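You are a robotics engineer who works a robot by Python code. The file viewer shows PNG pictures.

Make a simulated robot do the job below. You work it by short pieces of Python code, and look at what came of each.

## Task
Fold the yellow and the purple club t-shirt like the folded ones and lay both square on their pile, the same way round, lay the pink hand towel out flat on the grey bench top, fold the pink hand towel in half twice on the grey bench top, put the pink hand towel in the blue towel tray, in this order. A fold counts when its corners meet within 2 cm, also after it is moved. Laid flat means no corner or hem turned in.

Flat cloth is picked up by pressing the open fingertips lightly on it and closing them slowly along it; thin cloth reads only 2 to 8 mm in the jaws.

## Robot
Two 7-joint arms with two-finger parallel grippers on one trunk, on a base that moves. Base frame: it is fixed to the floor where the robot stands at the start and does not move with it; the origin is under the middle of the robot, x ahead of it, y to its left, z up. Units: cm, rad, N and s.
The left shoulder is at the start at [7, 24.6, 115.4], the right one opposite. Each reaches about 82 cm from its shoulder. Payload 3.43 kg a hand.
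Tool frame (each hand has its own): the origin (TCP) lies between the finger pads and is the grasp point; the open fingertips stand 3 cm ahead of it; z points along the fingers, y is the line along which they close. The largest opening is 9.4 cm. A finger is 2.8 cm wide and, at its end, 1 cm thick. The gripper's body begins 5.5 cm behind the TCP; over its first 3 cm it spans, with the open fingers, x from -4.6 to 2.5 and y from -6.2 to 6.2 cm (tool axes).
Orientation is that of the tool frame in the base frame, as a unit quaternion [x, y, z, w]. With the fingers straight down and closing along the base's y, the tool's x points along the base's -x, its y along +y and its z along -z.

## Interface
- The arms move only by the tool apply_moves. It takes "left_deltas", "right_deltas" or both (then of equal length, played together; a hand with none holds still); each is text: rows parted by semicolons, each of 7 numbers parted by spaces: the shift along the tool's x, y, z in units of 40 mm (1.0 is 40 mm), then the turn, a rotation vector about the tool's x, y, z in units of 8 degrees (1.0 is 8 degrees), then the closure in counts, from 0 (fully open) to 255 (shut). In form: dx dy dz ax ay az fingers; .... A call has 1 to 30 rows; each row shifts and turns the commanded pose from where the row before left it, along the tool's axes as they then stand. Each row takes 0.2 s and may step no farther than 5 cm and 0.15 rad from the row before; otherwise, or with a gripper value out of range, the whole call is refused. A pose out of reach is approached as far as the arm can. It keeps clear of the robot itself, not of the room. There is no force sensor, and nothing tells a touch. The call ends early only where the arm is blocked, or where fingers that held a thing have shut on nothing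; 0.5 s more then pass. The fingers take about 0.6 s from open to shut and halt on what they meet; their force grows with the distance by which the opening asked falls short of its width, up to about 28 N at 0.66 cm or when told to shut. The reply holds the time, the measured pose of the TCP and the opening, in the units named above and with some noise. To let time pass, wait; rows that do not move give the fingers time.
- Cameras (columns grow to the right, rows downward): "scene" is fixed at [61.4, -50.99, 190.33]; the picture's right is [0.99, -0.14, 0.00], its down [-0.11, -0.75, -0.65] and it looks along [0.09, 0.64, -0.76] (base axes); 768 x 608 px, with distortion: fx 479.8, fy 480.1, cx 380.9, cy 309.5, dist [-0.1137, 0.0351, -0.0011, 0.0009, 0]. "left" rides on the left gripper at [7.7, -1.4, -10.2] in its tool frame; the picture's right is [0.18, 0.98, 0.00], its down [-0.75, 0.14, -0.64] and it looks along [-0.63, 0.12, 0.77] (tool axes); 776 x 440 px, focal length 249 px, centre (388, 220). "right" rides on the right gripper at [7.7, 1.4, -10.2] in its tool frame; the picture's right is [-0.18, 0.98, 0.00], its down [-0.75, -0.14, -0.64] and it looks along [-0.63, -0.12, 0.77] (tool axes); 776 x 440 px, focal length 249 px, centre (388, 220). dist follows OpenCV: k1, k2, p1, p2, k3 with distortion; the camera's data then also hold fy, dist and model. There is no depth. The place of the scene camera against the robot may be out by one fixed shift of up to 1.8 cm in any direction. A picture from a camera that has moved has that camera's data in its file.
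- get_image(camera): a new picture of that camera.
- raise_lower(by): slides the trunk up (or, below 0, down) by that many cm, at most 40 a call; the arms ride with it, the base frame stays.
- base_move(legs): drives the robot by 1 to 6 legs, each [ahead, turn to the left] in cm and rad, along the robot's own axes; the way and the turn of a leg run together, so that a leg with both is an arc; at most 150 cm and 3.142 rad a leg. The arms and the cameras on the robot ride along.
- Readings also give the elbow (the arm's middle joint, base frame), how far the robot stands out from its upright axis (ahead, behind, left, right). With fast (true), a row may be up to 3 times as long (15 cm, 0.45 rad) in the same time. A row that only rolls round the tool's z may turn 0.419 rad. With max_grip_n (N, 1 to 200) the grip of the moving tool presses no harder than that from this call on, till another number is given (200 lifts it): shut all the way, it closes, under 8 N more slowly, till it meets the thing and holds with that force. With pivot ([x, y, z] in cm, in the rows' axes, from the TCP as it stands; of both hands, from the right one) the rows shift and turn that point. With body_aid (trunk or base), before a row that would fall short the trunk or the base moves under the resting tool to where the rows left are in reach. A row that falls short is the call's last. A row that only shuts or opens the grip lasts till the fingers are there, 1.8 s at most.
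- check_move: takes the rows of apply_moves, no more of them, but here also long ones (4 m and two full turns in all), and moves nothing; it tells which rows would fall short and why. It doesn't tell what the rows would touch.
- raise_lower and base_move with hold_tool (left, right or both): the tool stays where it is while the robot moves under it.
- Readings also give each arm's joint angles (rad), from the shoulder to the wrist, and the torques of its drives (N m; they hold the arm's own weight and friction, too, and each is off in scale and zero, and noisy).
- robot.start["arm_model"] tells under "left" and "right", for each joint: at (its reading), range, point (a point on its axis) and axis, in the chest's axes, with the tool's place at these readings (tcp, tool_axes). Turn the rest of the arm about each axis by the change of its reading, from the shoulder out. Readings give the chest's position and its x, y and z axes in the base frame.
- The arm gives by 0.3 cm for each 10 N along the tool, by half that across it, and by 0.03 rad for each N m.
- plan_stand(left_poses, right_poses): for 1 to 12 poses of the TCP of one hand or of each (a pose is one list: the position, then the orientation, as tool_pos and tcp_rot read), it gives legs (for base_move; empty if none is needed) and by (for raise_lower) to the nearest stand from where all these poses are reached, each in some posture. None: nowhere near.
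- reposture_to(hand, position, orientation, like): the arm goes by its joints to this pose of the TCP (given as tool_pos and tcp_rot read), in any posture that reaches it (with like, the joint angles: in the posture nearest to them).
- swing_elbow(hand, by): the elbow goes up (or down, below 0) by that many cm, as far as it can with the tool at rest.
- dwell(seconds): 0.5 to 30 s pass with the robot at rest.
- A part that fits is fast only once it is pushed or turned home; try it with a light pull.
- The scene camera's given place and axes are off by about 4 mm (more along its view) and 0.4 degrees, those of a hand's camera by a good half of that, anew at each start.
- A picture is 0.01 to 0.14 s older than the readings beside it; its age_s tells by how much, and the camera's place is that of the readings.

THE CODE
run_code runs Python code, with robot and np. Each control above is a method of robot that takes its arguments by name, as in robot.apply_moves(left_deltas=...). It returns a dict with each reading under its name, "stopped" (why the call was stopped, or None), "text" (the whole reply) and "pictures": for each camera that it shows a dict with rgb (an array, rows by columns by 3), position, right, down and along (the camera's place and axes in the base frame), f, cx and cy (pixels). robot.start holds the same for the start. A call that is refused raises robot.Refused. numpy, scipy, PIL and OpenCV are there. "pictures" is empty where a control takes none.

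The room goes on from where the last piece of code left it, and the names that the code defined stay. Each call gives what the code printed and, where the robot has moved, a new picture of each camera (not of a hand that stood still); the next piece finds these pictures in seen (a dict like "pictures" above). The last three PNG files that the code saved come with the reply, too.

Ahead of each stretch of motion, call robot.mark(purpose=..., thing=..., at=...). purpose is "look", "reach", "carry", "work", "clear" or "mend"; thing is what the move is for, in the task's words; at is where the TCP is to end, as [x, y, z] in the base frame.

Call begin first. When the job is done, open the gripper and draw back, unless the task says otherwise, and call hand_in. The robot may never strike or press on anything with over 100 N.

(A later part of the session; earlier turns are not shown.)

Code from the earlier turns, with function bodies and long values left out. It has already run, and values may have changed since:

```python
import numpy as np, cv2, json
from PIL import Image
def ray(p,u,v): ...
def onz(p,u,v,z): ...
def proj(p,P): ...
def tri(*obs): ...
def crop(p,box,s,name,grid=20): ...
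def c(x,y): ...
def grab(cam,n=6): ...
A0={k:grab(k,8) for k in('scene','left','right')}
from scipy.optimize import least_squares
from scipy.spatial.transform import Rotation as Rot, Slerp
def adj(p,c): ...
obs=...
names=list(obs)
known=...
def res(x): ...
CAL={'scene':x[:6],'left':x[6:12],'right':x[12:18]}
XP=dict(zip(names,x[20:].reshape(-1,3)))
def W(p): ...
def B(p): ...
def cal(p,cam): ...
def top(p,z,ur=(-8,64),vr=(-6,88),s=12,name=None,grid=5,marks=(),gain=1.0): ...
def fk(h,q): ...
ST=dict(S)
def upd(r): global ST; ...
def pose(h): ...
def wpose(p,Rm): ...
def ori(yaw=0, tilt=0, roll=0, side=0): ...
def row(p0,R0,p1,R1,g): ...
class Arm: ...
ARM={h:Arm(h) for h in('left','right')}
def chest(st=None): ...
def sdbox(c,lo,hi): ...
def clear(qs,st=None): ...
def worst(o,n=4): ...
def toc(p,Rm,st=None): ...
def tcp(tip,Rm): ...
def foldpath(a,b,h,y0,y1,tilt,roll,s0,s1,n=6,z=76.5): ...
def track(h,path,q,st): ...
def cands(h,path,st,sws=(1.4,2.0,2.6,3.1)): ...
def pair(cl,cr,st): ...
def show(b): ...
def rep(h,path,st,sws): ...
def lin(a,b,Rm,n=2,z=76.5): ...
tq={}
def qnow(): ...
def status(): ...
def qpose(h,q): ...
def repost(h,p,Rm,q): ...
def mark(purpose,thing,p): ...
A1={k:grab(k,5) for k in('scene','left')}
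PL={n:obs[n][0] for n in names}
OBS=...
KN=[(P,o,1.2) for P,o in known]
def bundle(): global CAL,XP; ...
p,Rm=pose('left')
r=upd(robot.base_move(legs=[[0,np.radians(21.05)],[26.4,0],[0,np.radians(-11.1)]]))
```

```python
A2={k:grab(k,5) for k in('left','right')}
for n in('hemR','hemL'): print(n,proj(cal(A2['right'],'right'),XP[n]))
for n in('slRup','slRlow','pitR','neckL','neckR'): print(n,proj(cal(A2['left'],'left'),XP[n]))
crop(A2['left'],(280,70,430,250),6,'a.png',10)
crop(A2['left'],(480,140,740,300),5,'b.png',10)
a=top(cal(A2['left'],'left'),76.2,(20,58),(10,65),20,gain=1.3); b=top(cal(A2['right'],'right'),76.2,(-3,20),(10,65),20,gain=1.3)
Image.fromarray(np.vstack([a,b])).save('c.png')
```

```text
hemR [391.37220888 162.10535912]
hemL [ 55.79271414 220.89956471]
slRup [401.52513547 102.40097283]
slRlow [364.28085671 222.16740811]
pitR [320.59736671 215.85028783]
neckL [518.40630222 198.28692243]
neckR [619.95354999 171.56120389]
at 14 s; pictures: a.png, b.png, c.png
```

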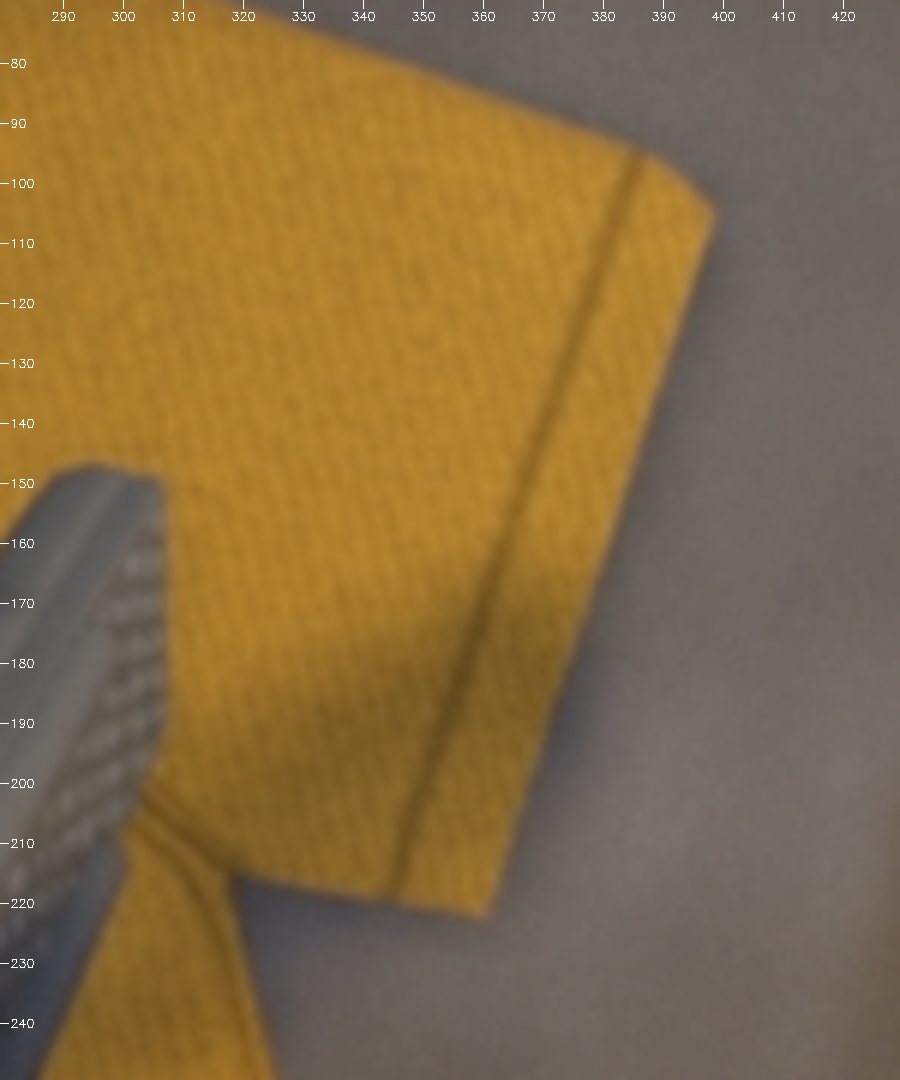

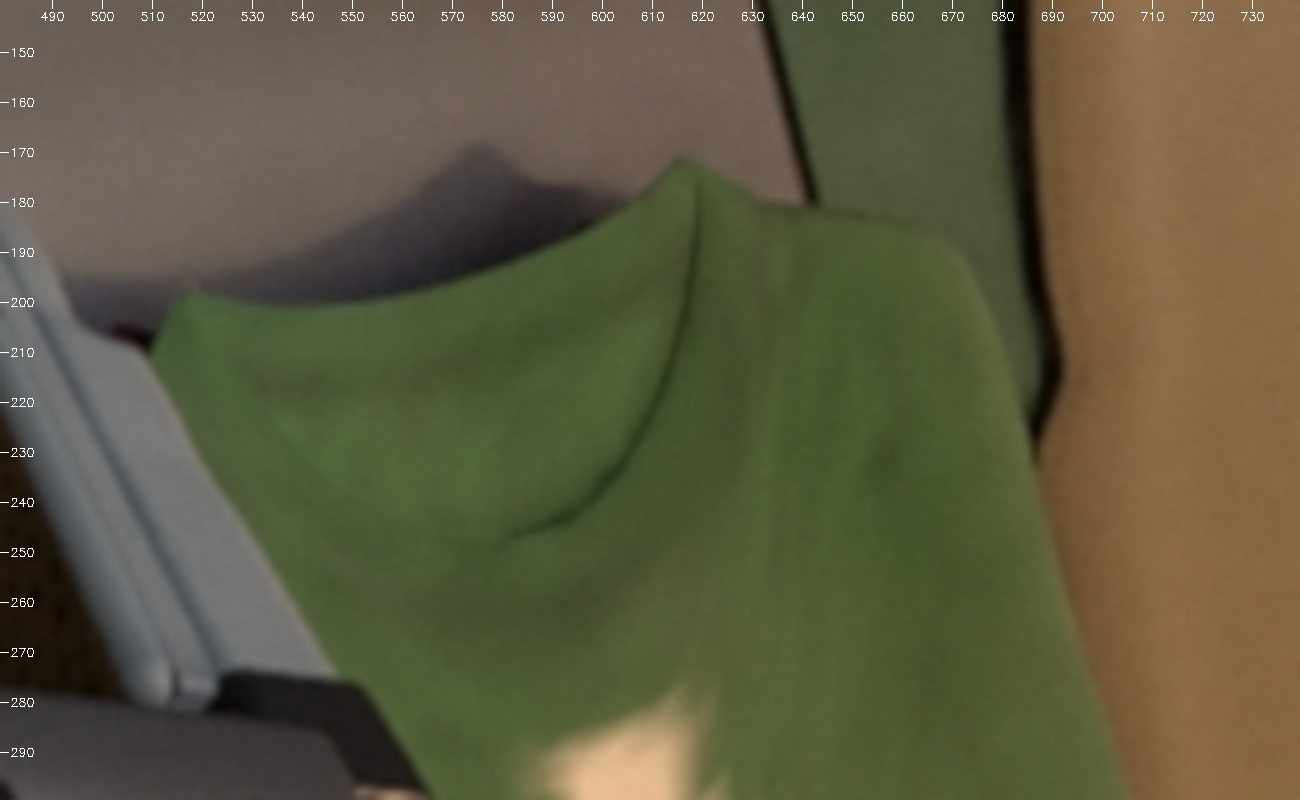

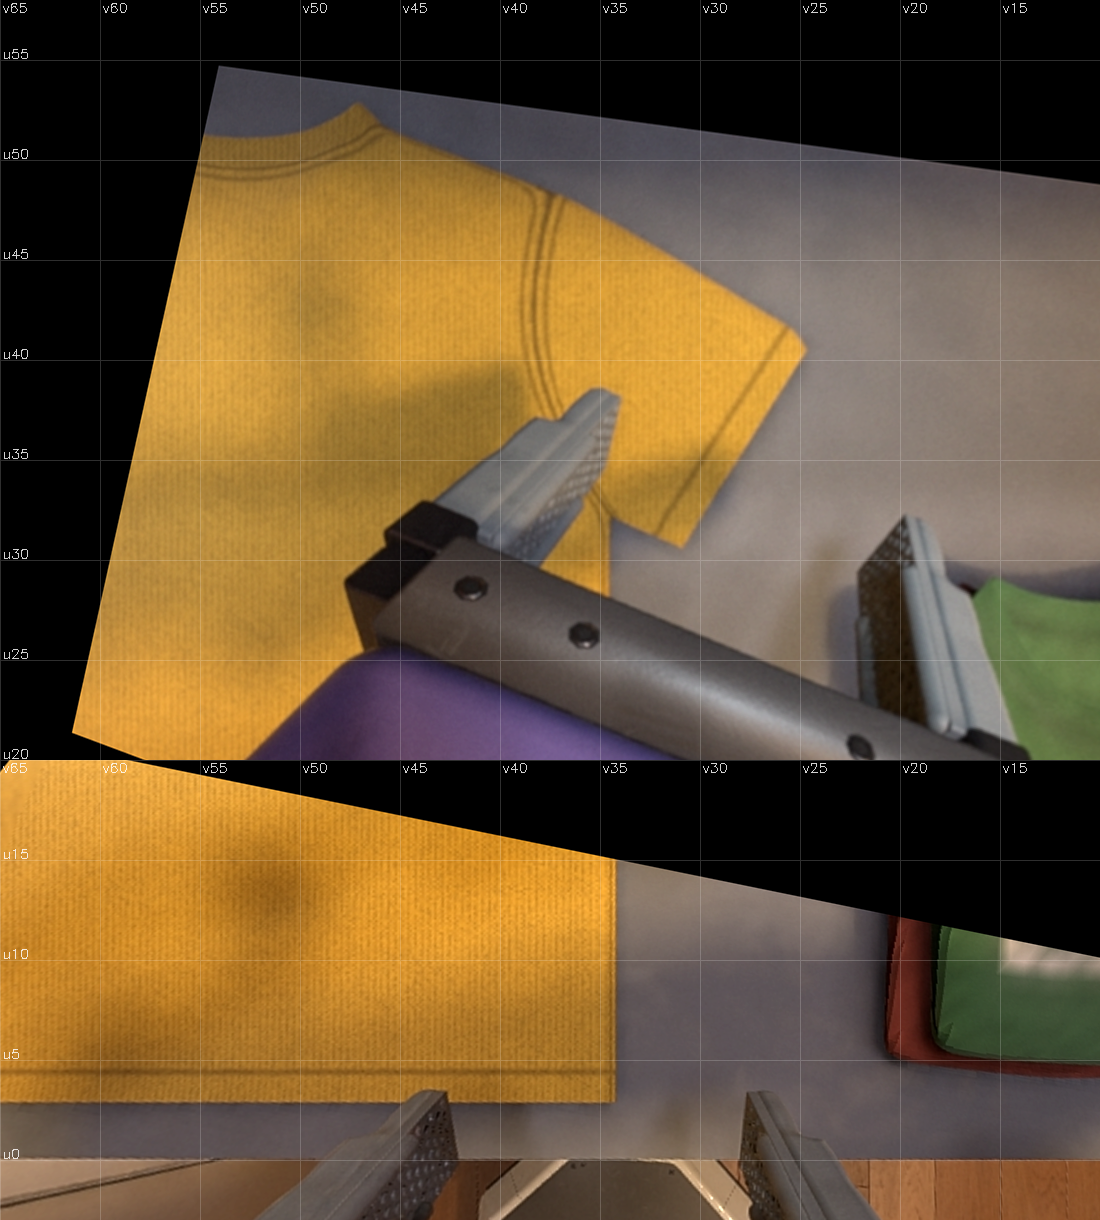

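```python
ZB=75.8
CMD={}; GR={'left':9.4,'right':9.4}
def sync(hs=('left','right')):
    for h in hs: CMD[h]=pose(h)
sync()
def cnt(w): return int(np.clip(round(255*(1-w/9.4)),0,255))
def low(cp,Rm,w=0):
    # TCP such that the fingertips' lowest edge (mid between the fingers) is at cp
    sx=0 if abs(Rm[2,0])<1e-3 else -np.sign(Rm[2,0])
    return np.asarray(cp,float)-Rm@np.array([1.4*sx,0,3])
def cpt(h,P=None):
    p,Rm=P or pose(h); sx=0 if abs(Rm[2,0])<1e-3 else -np.sign(Rm[2,0]); return p+Rm@np.array([1.4*sx,0,3])
from scipy.interpolate import PchipInterpolator
def ease(t): return t*t*(3-2*t)
def seg(h,wps,n,start=None,e=True,ts=None):
    # wps: (tcp,R,opening); smooth path through them in n rows
    a=start or (*CMD[h],GR[h]); pts=[a]+list(wps)
    if ts is None:
        d=np.array([np.linalg.norm(pts[i+1][0]-pts[i][0])+15*Rot.from_matrix(pts[i][1].T@pts[i+1][1]).magnitude()+1e-3 for i in range(len(wps))]); ts=np.r_[0,np.cumsum(d)]/d.sum()
    t=np.linspace(0,1,n+1)[1:]; t=np.clip(.35*t+.65*ease(t) if e else t,0,1)
    ts=np.array(ts,float); ts[-1]=1
    Pp=PchipInterpolator(ts,np.array([x[0] for x in pts]))(t); Rr=Slerp(ts,Rot.from_matrix([x[1] for x in pts]))(t).as_matrix(); g=np.interp(t,ts,[x[2] for x in pts])
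    return list(zip(Pp,Rr,g))
def rows(h,path,a=None):
    p,Rm=a or CMD[h]; out=[]
    for p1,R1,w in path:
        out.append(row(p,Rm,p1,R1,cnt(w))); p,Rm=p1,R1
    return out
def sim(paths,st=None,q0=None,verbose=True,skip=()):
    qs=dict(q0 or qnow()); n=len(next(iter(paths.values()))); Wd={}; E={h:0 for h in paths}; M={h:(9,0) for h in paths}; step={h:[0,0] for h in paths}
    for i in range(n):
        for h in paths:
            qs[h],e=ARM[h].ik(*toc(paths[h][i][0],paths[h][i][1],st),qs[h],None,25); E[h]=max(E[h],round(e,2))
            m=np.minimum(qs[h]-ARM[h].lo,ARM[h].hi-qs[h]); M[h]=min(M[h],(round(float(m.min()),2),int(m.argmin()+1)))
            a=paths[h][i-1] if i else (CMD[h] if q0 is None else paths[h][0]); b=paths[h][i]
            step[h]=[max(step[h][0],round(float(np.linalg.norm(b[0]-a[0])),1)),max(step[h][1],round(float(Rot.from_matrix(a[1].T@b[1]).magnitude()),3))]
        for k,v in clear(qs,st).items():
            if any(s in k for s in skip): continue
            if k not in Wd or v[0]<Wd[k][0]: Wd[k]=(v[0],v[1]+'@%d'%i)
    if verbose: print('sim',n,'err',E,'lim',M,'step',step,'\n   ',worst(Wd,5),'\n   ',{h:qs[h].round(2).tolist() for h in paths})
    return qs
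def chk(paths):
    n=len(next(iter(paths.values()))); idx=np.unique(np.linspace(0,n-1,min(n,30)).round().astype(int))
    r=robot.check_move(**{h+'_deltas':';'.join(rows(h,[paths[h][i] for i in idx])) for h in paths}); print('check:',r['text'])
def go(paths,quiet=False,**kw):
    n=len(next(iter(paths.values()))); k=int(np.ceil(n/30)); cuts=np.linspace(0,n,k+1).round().astype(int)
    for i0,i1 in zip(cuts[:-1],cuts[1:]):
        r=upd(robot.apply_moves(**{h+'_deltas':';'.join(rows(h,paths[h][i0:i1])) for h in paths},**kw))
        for h in paths: CMD[h]=paths[h][i1-1][:2]; GR[h]=paths[h][i1-1][2]
        err={h:(pose(h)[0]-CMD[h][0]) for h in paths}
        if r['stopped'] or max(np.linalg.norm(e) for e in err.values())>1.5:
            print('!! STOP',r['stopped'],err,r['text'][:400]); sync(); break
    if not quiet:
        print('err',{h:(e.round(2).tolist(),round(float(Rot.from_matrix(CMD[h][1].T@pose(h)[1]).magnitude()),3)) for h,e in err.items()}); status()
    return r
def force(h,tau0):
    q=np.array(ST[h+'_joint angles']); p,Rm,P,A=ARM[h].fk(q); J=np.cross(A,p+3*Rm[:,2]-P)/100
    d=np.array(ST[h+'_joint torques'])-tau0; return -(chest()[1]@np.linalg.lstsq(J,d,rcond=None)[0]).round(1)
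def taus(): return {h:np.array(ST[h+'_joint torques']) for h in ARM}
RL=ori(-20,42,180); RR=ori(0,15,180)
pa={'left':seg('left',[(low([37.05,28.3,ZB+1.0],RL),RL,4.2)],7),'right':seg('right',[(low([4.3,35.6,ZB+1.0],RR),RR,4.2)],7)}
sim(pa); chk(pa)
mark('reach','yellow club t-shirt',low([37.05,28.3,ZB],RL))
go(pa); T0=taus(); print(T0)
```

```text
sim 7 err {'left': 0.01, 'right': 0.01} lim {'left': (0.41, 2), 'right': (0.19, 4)} step {'left': [1.6, 0.008], 'right': [1.4, 0.024]} 
    [('l:pile', 5.8, 'body+@6'), ('l:bench', 6.0, 'body-@6'), ('arms', 6.5, 'fa3/cam@6'), ('l:shelf', 6.7, 'wrist@0'), ('r:chest', 7.3, 'wrist@0')] 
    {'left': [1.56, 0.0, 1.0, 1.08, 0.84, 0.74, 1.09], 'right': [0.91, 0.41, 1.68, 2.11, -0.03, 2.14, 0.79]}
check: every row is in reach
err {'left': ([0.01, 0.01, -0.06], 0.008), 'right': ([0.03, -0.01, -0.06], 0.003)}
t 15.6 stopped None chest [-29.9  37.3 111.4] -3.2
  left tip [38.03 27.93 77.68] z [ 0.63 -0.24 -0.74] grip 4.2 q [1.56 0.01 1.   1.08 0.84 0.74 1.08] sw 2.19 elb [  7.  58. 109.]
  right tip [ 5.68 35.6  77.1 ] z [ 0.26  0.   -0.97] grip 4.21 q [ 0.92  0.41  1.67  2.12 -0.02  2.12  0.8 ] sw 1.29 elb [-2.  2. 95.]
   [('l:pile', 5.9, 'body+'), ('l:bench', 6.0, 'body-'), ('arms', 6.6, 'fa3/cam'), ('l:shelf', 7.9, 'fa2'), ('l:handle', 8.2, 'sh')]
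{'left': array([17.41,  0.27,  5.94, -3.66, -0.46, -0.35,  0.14]), 'right': array([ 9.23, -2.46,  6.08,  3.82, -0.26, -0.16, -0.01])}
at 16 s; pictures: scene, right, left
```

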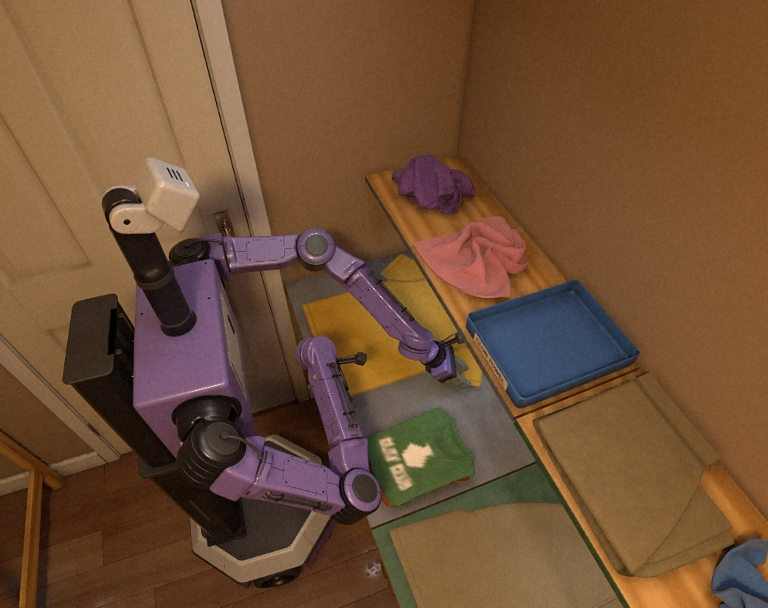

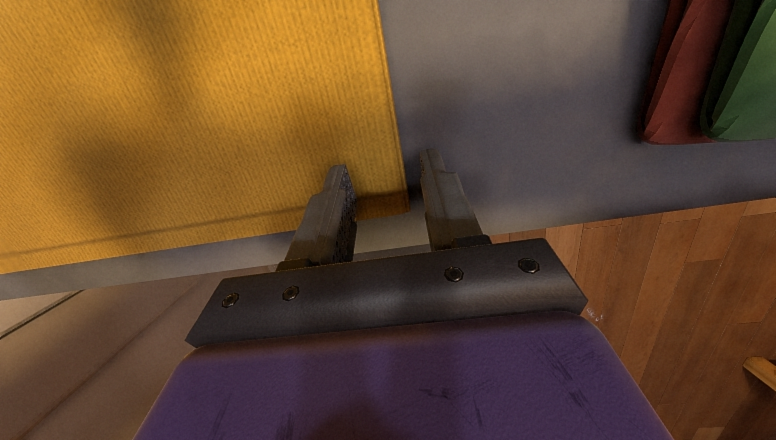

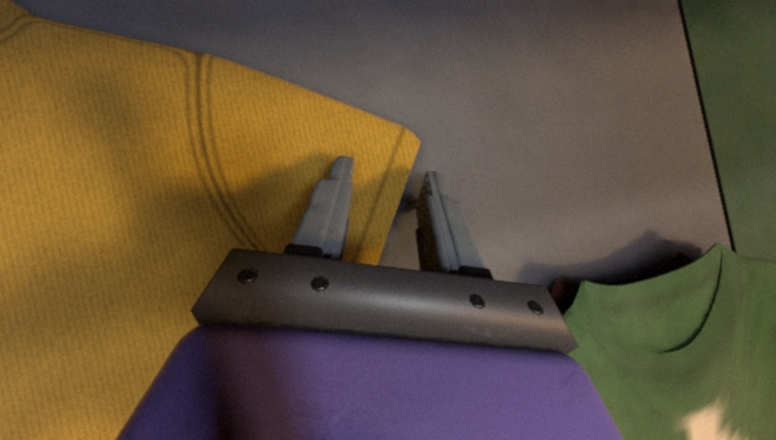

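```python
A3={k:grab(k,4) for k in('left','right')}
a=dict(A3['right']); a['rgb']=np.clip(a['rgb']*1.8,0,255).astype(np.uint8); crop(a,(610,0,776,170),7,'a.png',10)
def dz(hs,d,n=2,w=None): return {h:seg(h,[(CMD[h][0]+np.array(d if np.ndim(d) else [0,0,d]),CMD[h][1],GR[h] if w is None else w)],n) for h in hs}
go(dz(ARM,-1.0,3)); print({h:(force(h,T0[h]),cpt(h).round(2)) for h in ARM},taus())
```

```text
err {'left': ([0.01, -0.01, 0.36], 0.01), 'right': ([-0.03, 0.08, 0.32], 0.011)}
t 16.6 stopped None chest [-30.   37.3 111.5] -3.2
  left tip [38.07 27.93 77.12] z [ 0.64 -0.23 -0.74] grip 4.21 q [ 1.54 -0.    1.    1.06  0.81  0.74  1.11] sw 2.19 elb [  7.  57. 109.]
  right tip [ 5.64 35.7  76.49] z [ 0.27  0.01 -0.96] grip 4.19 q [ 0.9   0.41  1.67  2.11 -0.03  2.1   0.81] sw 1.28 elb [-3.  2. 95.]
   [('l:pile', 5.4, 'body+'), ('l:bench', 5.4, 'body+'), ('arms', 6.5, 'fa3/cam'), ('r:bench', 7.6, 'body+'), ('l:handle', 8.2, 'sh')]
{'left': (array([1.8, 0.3, 6.7]), array([37.1 , 28.29, 76.17])), 'right': (array([2.3, 2.2, 5.4]), array([ 4.29, 35.71, 76.12]))} {'left': array([12.74, -0.56,  3.84, -1.7 ,  0.35,  0.  ,  0.26]), 'right': array([ 6.7 , -0.72,  3.75,  3.24,  0.49,  0.06, -0.08])}
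at 17 s; pictures: scene, right, left, a.png
```

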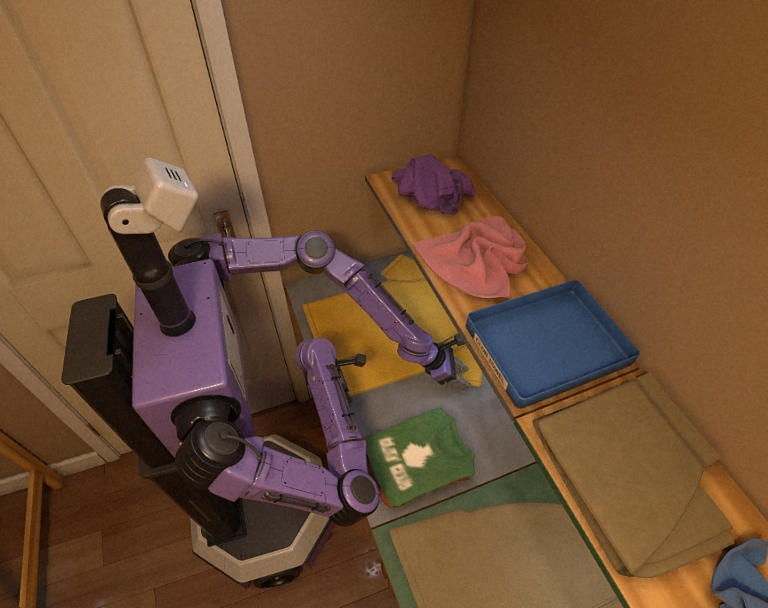

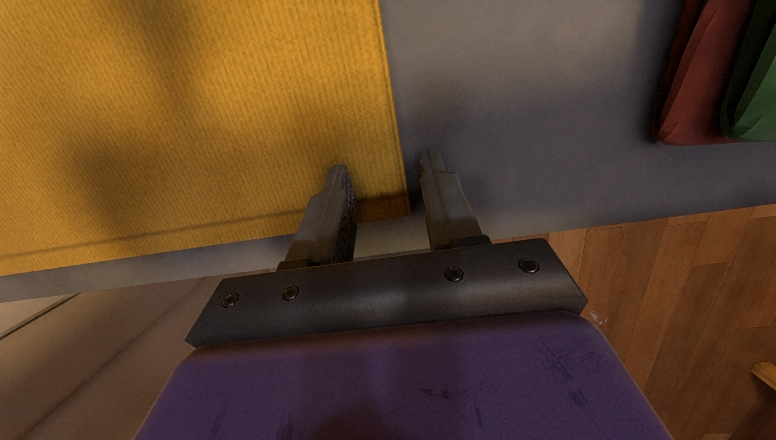

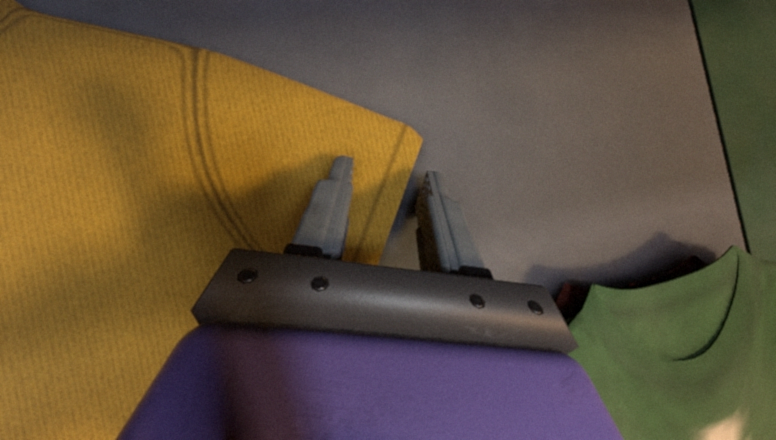

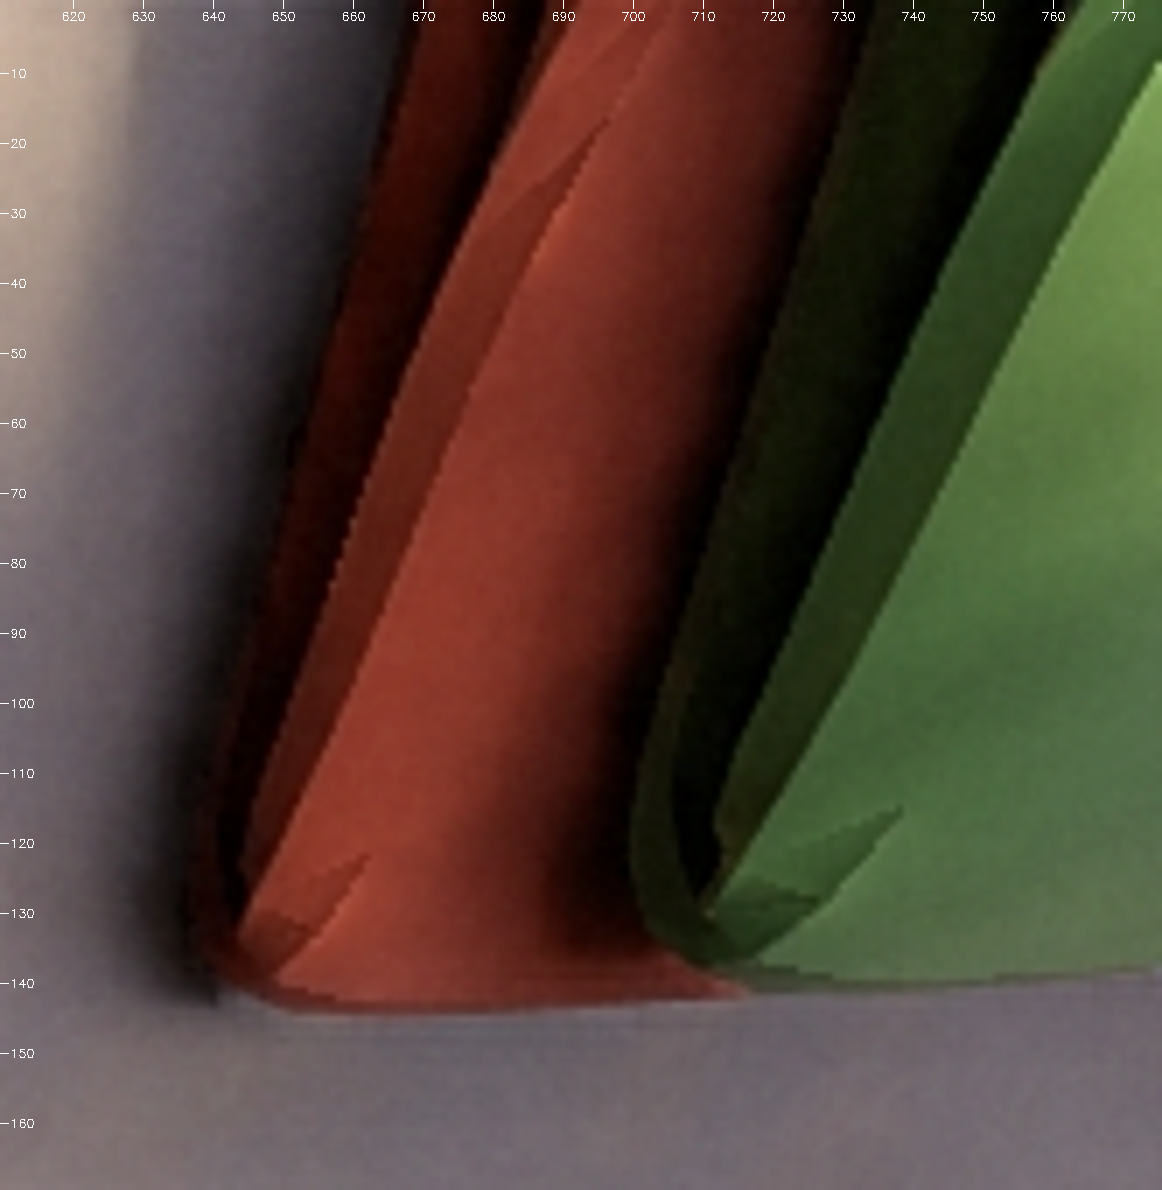

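```python
def gripseq(hs,ws): return {h:[(CMD[h][0],CMD[h][1],w) for w in ws] for h in hs}
go(gripseq(ARM,[3.6,3.0,2.4,1.8,1.2,0.6,0,0])); print({h:(force(h,T0[h]),cpt(h).round(2)) for h in ARM})
def hands(name='a.png',box=(268,70,508,290),s=3,gain=1.3):
    ims=[]
    for k in('left','right'):
        p=grab(k,3); ims.append(np.array(Image.fromarray(np.clip(p['rgb']*gain,0,255).astype(np.uint8)).crop(box).resize((int((box[2]-box[0])*s),int((box[3]-box[1])*s)),Image.BICUBIC)))
    Image.fromarray(np.hstack(ims)).save(name)
hands()
```

```text
err {'left': ([-0.01, 0.04, 0.36], 0.008), 'right': ([-0.07, 0.19, 0.35], 0.005)}
t 20.2 stopped None chest [-30.   37.4 111.5] -3.2
  left tip [38.03 27.98 77.12] z [ 0.63 -0.23 -0.74] grip 0.36 q [1.54 0.   1.   1.06 0.82 0.73 1.1 ] sw 2.19 elb [  7.  57. 109.]
  right tip [ 5.6  35.78 76.52] z [ 0.26 -0.   -0.96] grip 0.38 q [ 0.92  0.41  1.66  2.1  -0.03  2.11  0.81] sw 1.28 elb [-3.  2. 95.]
   [('l:bench', 5.4, 'body+'), ('l:pile', 5.5, 'body+'), ('arms', 6.5, 'fa3/cam'), ('r:bench', 7.6, 'body-'), ('l:handle', 8.1, 'sh')]
{'left': (array([ 1.6, -0.2,  6.7]), array([37.06, 28.34, 76.17])), 'right': (array([-0. ,  3.2,  6. ]), array([ 4.24, 35.78, 76.15]))}
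at 20 s; pictures: scene, right, left, a.png
```

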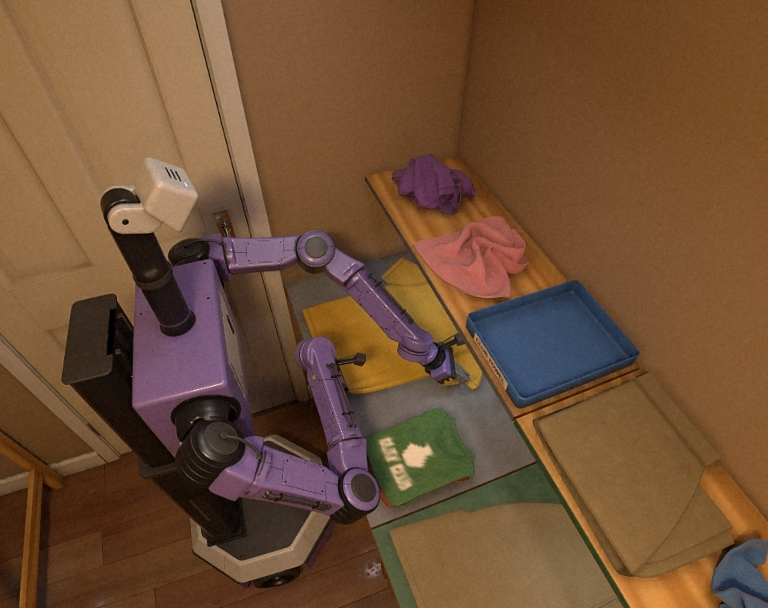

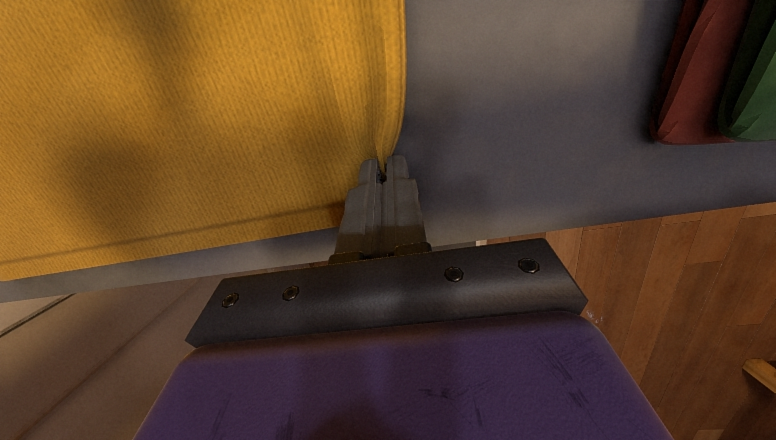

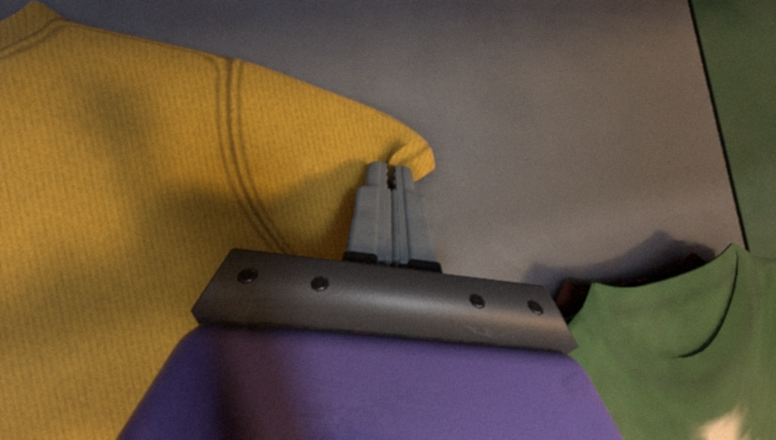

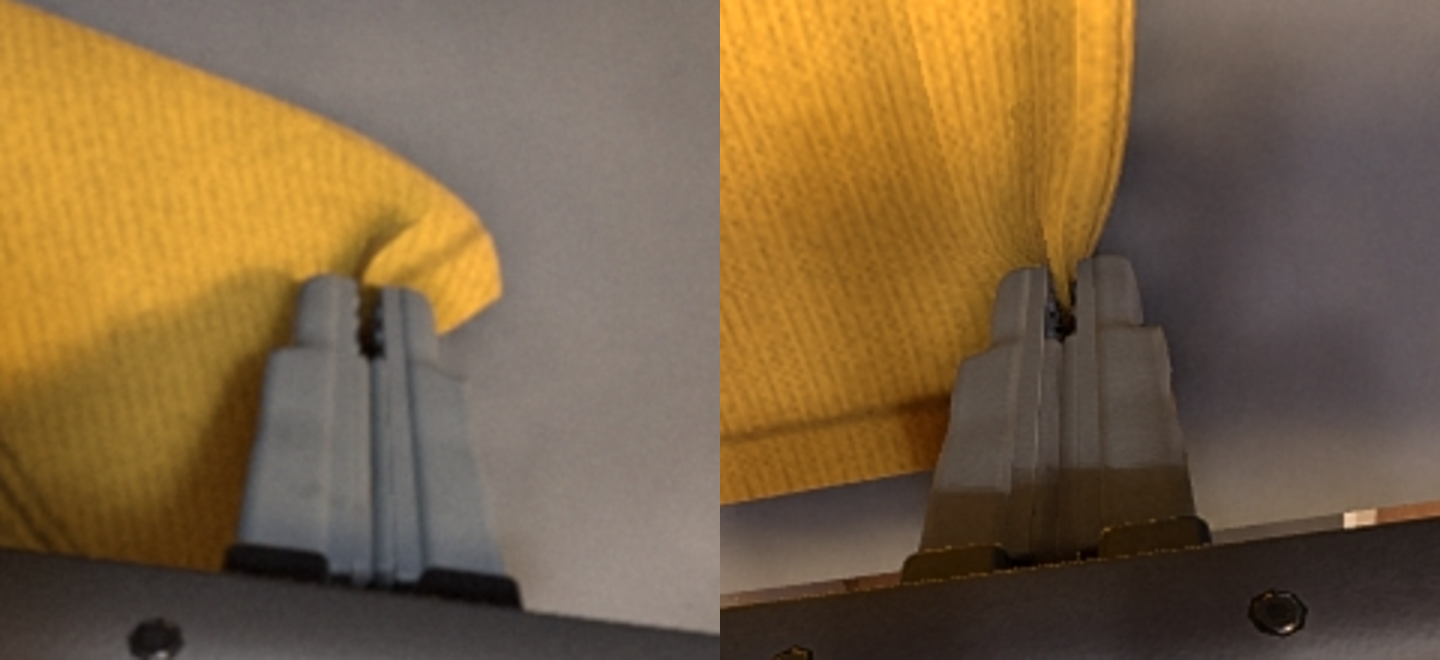

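```python
RL2=ori(-26,42,180)
pa={'left':seg('left',[(low([37.05,26.8,ZB+1.4],RL),RL,0),(low([37.05,21.3,ZB+2.2],RL2),RL2,0)],9),'right':seg('right',[(low([4.3,34.1,ZB+1.2],RR),RR,0),(low([4.3,28.6,ZB+1.6],RR),RR,0)],9)}
sim(pa); chk(pa)
mark('work','yellow club t-shirt',pa['left'][-1][0])
go(pa)
def views(z=76.3,ur=(-6,58),vr=(0,84),s=11,name='a.png',cams=('scene','left','right')):
    global V
    V={k:cal(grab(k,3),k) for k in cams}
    ims={k:top(V[k],z,ur,vr,s,gain=1.3) for k in cams}
    for k,n in zip(cams,'abc'): Image.fromarray(ims[k]).save(n+'.png')
views()
```

```text
sim 9 err {'left': 0, 'right': 0.01} lim {'left': (0.21, 2), 'right': (0.24, 4)} step {'left': [1.0, 0.02], 'right': [1.1, 0]} 
    [('l:pile', 3.9, 'body+@8'), ('l:bench', 5.5, 'body+@0'), ('arms', 6.5, 'fa3/cam@0'), ('r:pile', 6.9, 'body+@8'), ('l:shelf', 7.5, 'wrist@8')] 
    {'left': [1.48, -0.19, 1.07, 0.79, 1.03, 0.71, 0.79], 'right': [0.89, 0.67, 1.74, 2.28, 0.04, 2.05, 0.75]}
check: every row is in reach
err {'left': ([0.09, 0.0, -0.01], 0.002), 'right': ([-0.02, 0.0, -0.02], 0.007)}
t 22.5 stopped None chest [-29.9  37.3 111.5] -3.2
  left tip [38.07 20.84 78.94] z [ 0.6  -0.29 -0.74] grip 0.36 q [ 1.48 -0.19  1.07  0.8   1.02  0.71  0.8 ] sw 2.14 elb [  6.  52. 108.]
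  right tip [ 5.64 28.59 77.74] z [ 0.26 -0.01 -0.97] grip 0.36 q [0.88 0.66 1.74 2.28 0.03 2.06 0.74] sw 1.3 elb [-6. -4. 96.]
   [('l:pile', 3.9, 'body+'), ('r:pile', 6.9, 'body+'), ('arms', 7.2, 'fa3/cam'), ('l:bench', 7.3, 'body-'), ('l:shelf', 7.5, 'wrist')]
at 22 s; pictures: scene, right, left, a.png, b.png, c.png
```

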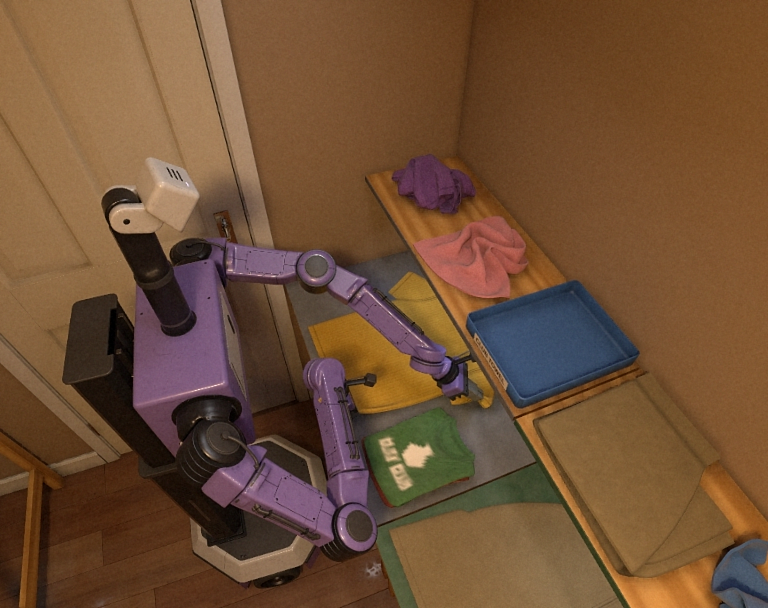

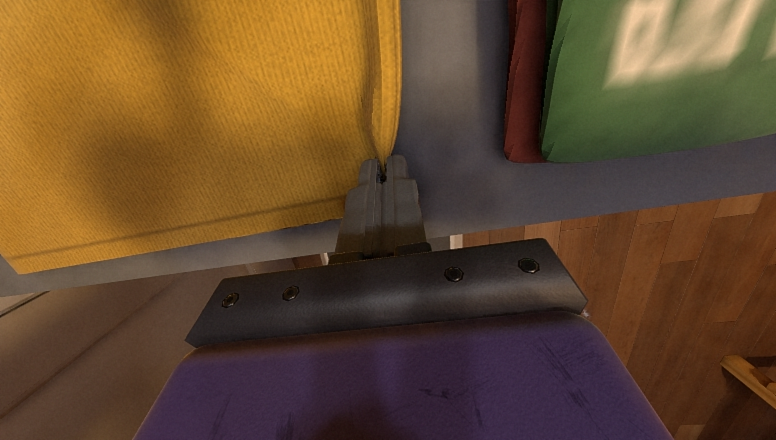

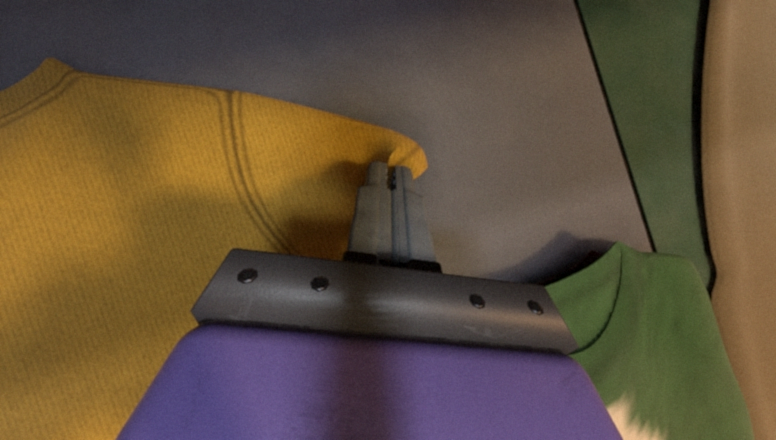

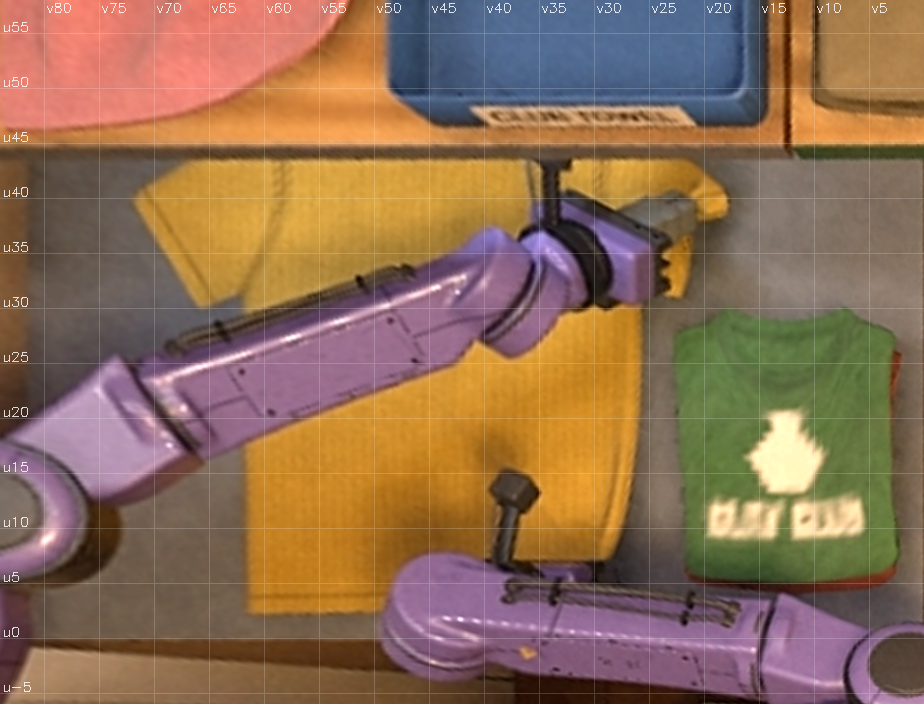

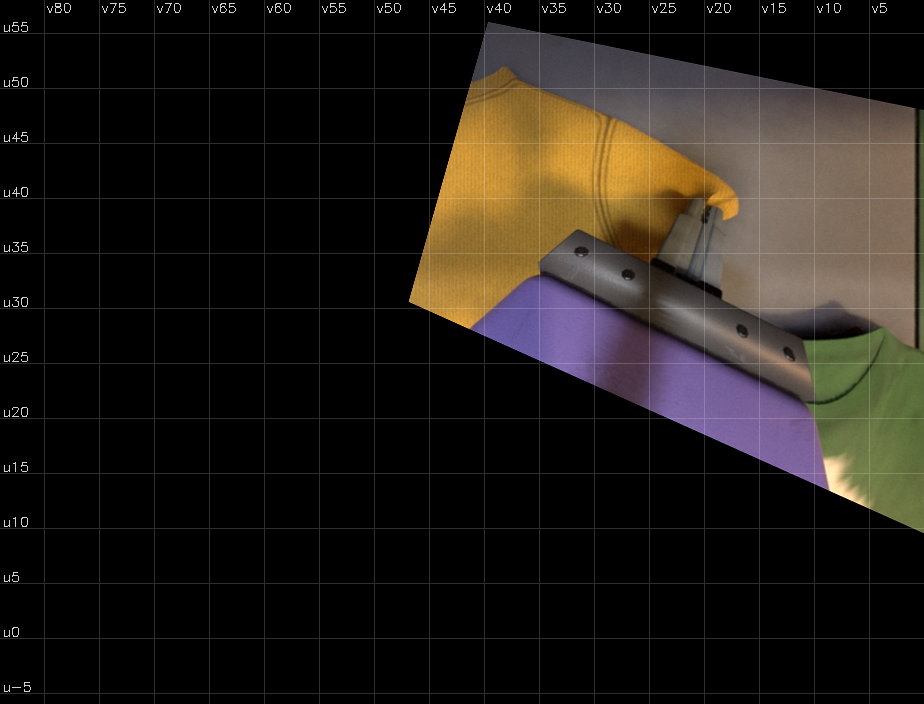

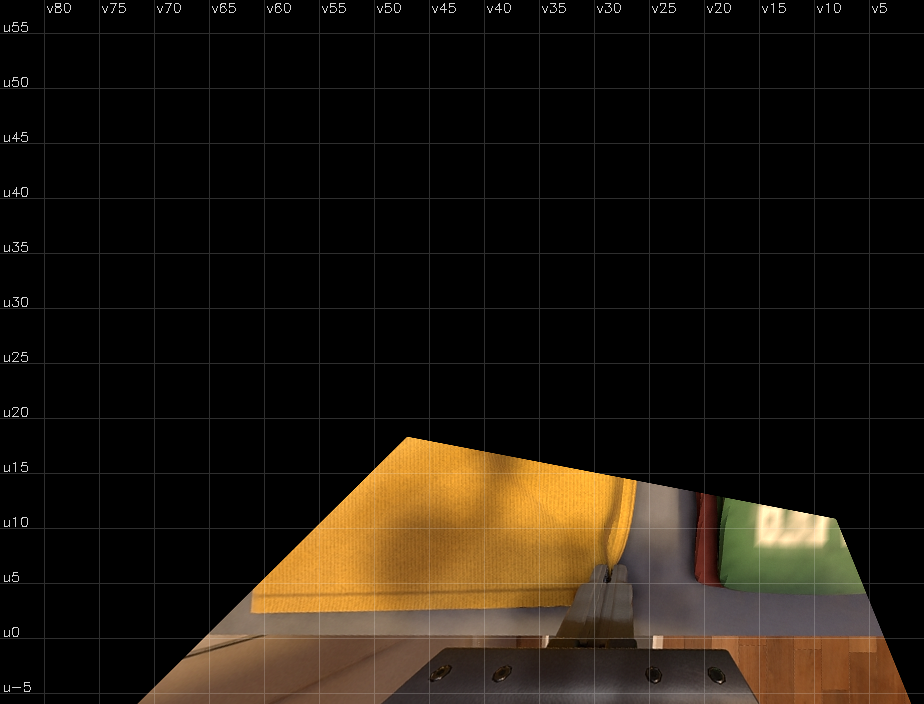

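```python
def arc(h,b,apex,o0,o1,n,roll=180,pw=1.0):
    # from the commanded pose over an arc to low point b; o=(yaw,tilt,side)
    a=cpt(h,CMD[h]); b=np.array(b,float); out=[]
    for t in np.linspace(0,1,n+1)[1:]:
        t=.6*t+.4*ease(t); c=(1-np.cos(np.pi*t))/2*.7+.3*t; p=a*(1-c)+b*c; p[2]+=(apex-(a[2]+b[2])/2)*np.sin(np.pi*t)**pw
        o=np.array(o0)*(1-c)+np.array(o1)*c; Rm=ori(o[0],o[1],roll,o[2]); out.append((low(p,Rm),Rm,GR[h]))
    return out
pa={'left':arc('left',[37.0,46.3,ZB+2.4],ZB+9,(-26,42,0),(15,42,-20),20),'right':arc('right',[4.3,38.8,ZB+2.1],ZB+4.8,(0,15,0),(0,15,-30),20)}
sim(pa); chk(pa)
```

```text
sim 20 err {'left': 0.01, 'right': 0.01} lim {'left': (0.23, 2), 'right': (0.24, 4)} step {'left': [2.1, 0.066], 'right': [1.0, 0.044]} 
    [('l:shelf', 2.2, 'wrist@8'), ('l:wall', 3.8, 'elbow@19'), ('l:handle', 4.2, 'ua2@19'), ('l:pile', 4.6, 'body+@0'), ('l:frame', 4.8, 'elbow@19')] 
    {'left': [1.61, 0.53, 1.02, 1.55, 0.41, 0.92, 1.85], 'right': [1.28, -0.11, 1.35, 1.65, 0.04, 2.58, 0.62]}
check: every row is in reach
at 22 s; pictures: scene
```

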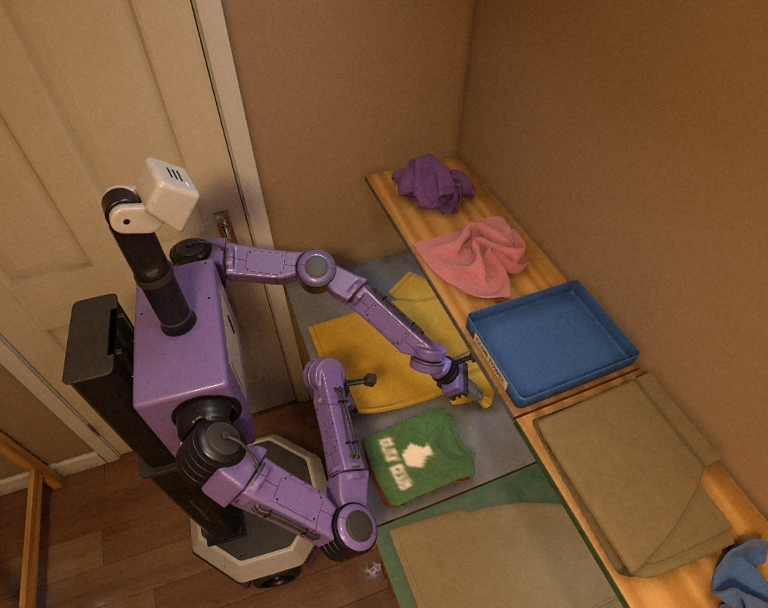

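```python
pa={'left':arc('left',[37.0,46.3,ZB+2.4],ZB+8.5,(-26,42,0),(15,45,-20),20),'right':arc('right',[4.3,38.8,ZB+2.1],ZB+4.8,(0,15,0),(0,15,-30),20)}
sim(pa)
mark('work','yellow club t-shirt',pa['left'][-1][0])
go(pa)
views(76.6,vr=(15,80),s=14)
```

```text
sim 20 err {'left': 0.01, 'right': 0.01} lim {'left': (0.23, 2), 'right': (0.24, 4)} step {'left': [2.1, 0.067], 'right': [1.0, 0.044]} 
    [('l:shelf', 3.1, 'wrist@8'), ('l:wall', 4.0, 'elbow@19'), ('l:handle', 4.3, 'ua2@19'), ('arms', 4.5, 'wrist/cam@19'), ('l:pile', 4.6, 'body+@0')] 
    {'left': [1.61, 0.52, 1.01, 1.57, 0.3, 0.97, 1.91], 'right': [1.28, -0.11, 1.35, 1.65, 0.04, 2.58, 0.62]}
err {'left': ([0.03, 0.1, -0.09], 0.001), 'right': ([0.07, 0.03, -0.02], 0.006)}
t 26.8 stopped None chest [-29.8  37.4 111.5] -3.2
  left tip [37.9  46.98 79.03] z [ 0.75 -0.05 -0.67] grip 0.34 q [1.59 0.52 1.03 1.57 0.3  0.97 1.9 ] sw 2.03 elb [  5.  72. 111.]
  right tip [ 5.72 39.01 78.19] z [ 0.26 -0.48 -0.84] grip 0.35 q [ 1.29 -0.1   1.35  1.65  0.06  2.56  0.64] sw 1.72 elb [  3.  17. 103.]
   [('l:wall', 3.8, 'elbow'), ('l:handle', 4.0, 'ua2'), ('arms', 4.5, 'wrist/cam'), ('l:frame', 4.8, 'elbow'), ('l:bench', 5.4, 'body-')]
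at 27 s; pictures: scene, right, left, a.png, b.png, c.png
```

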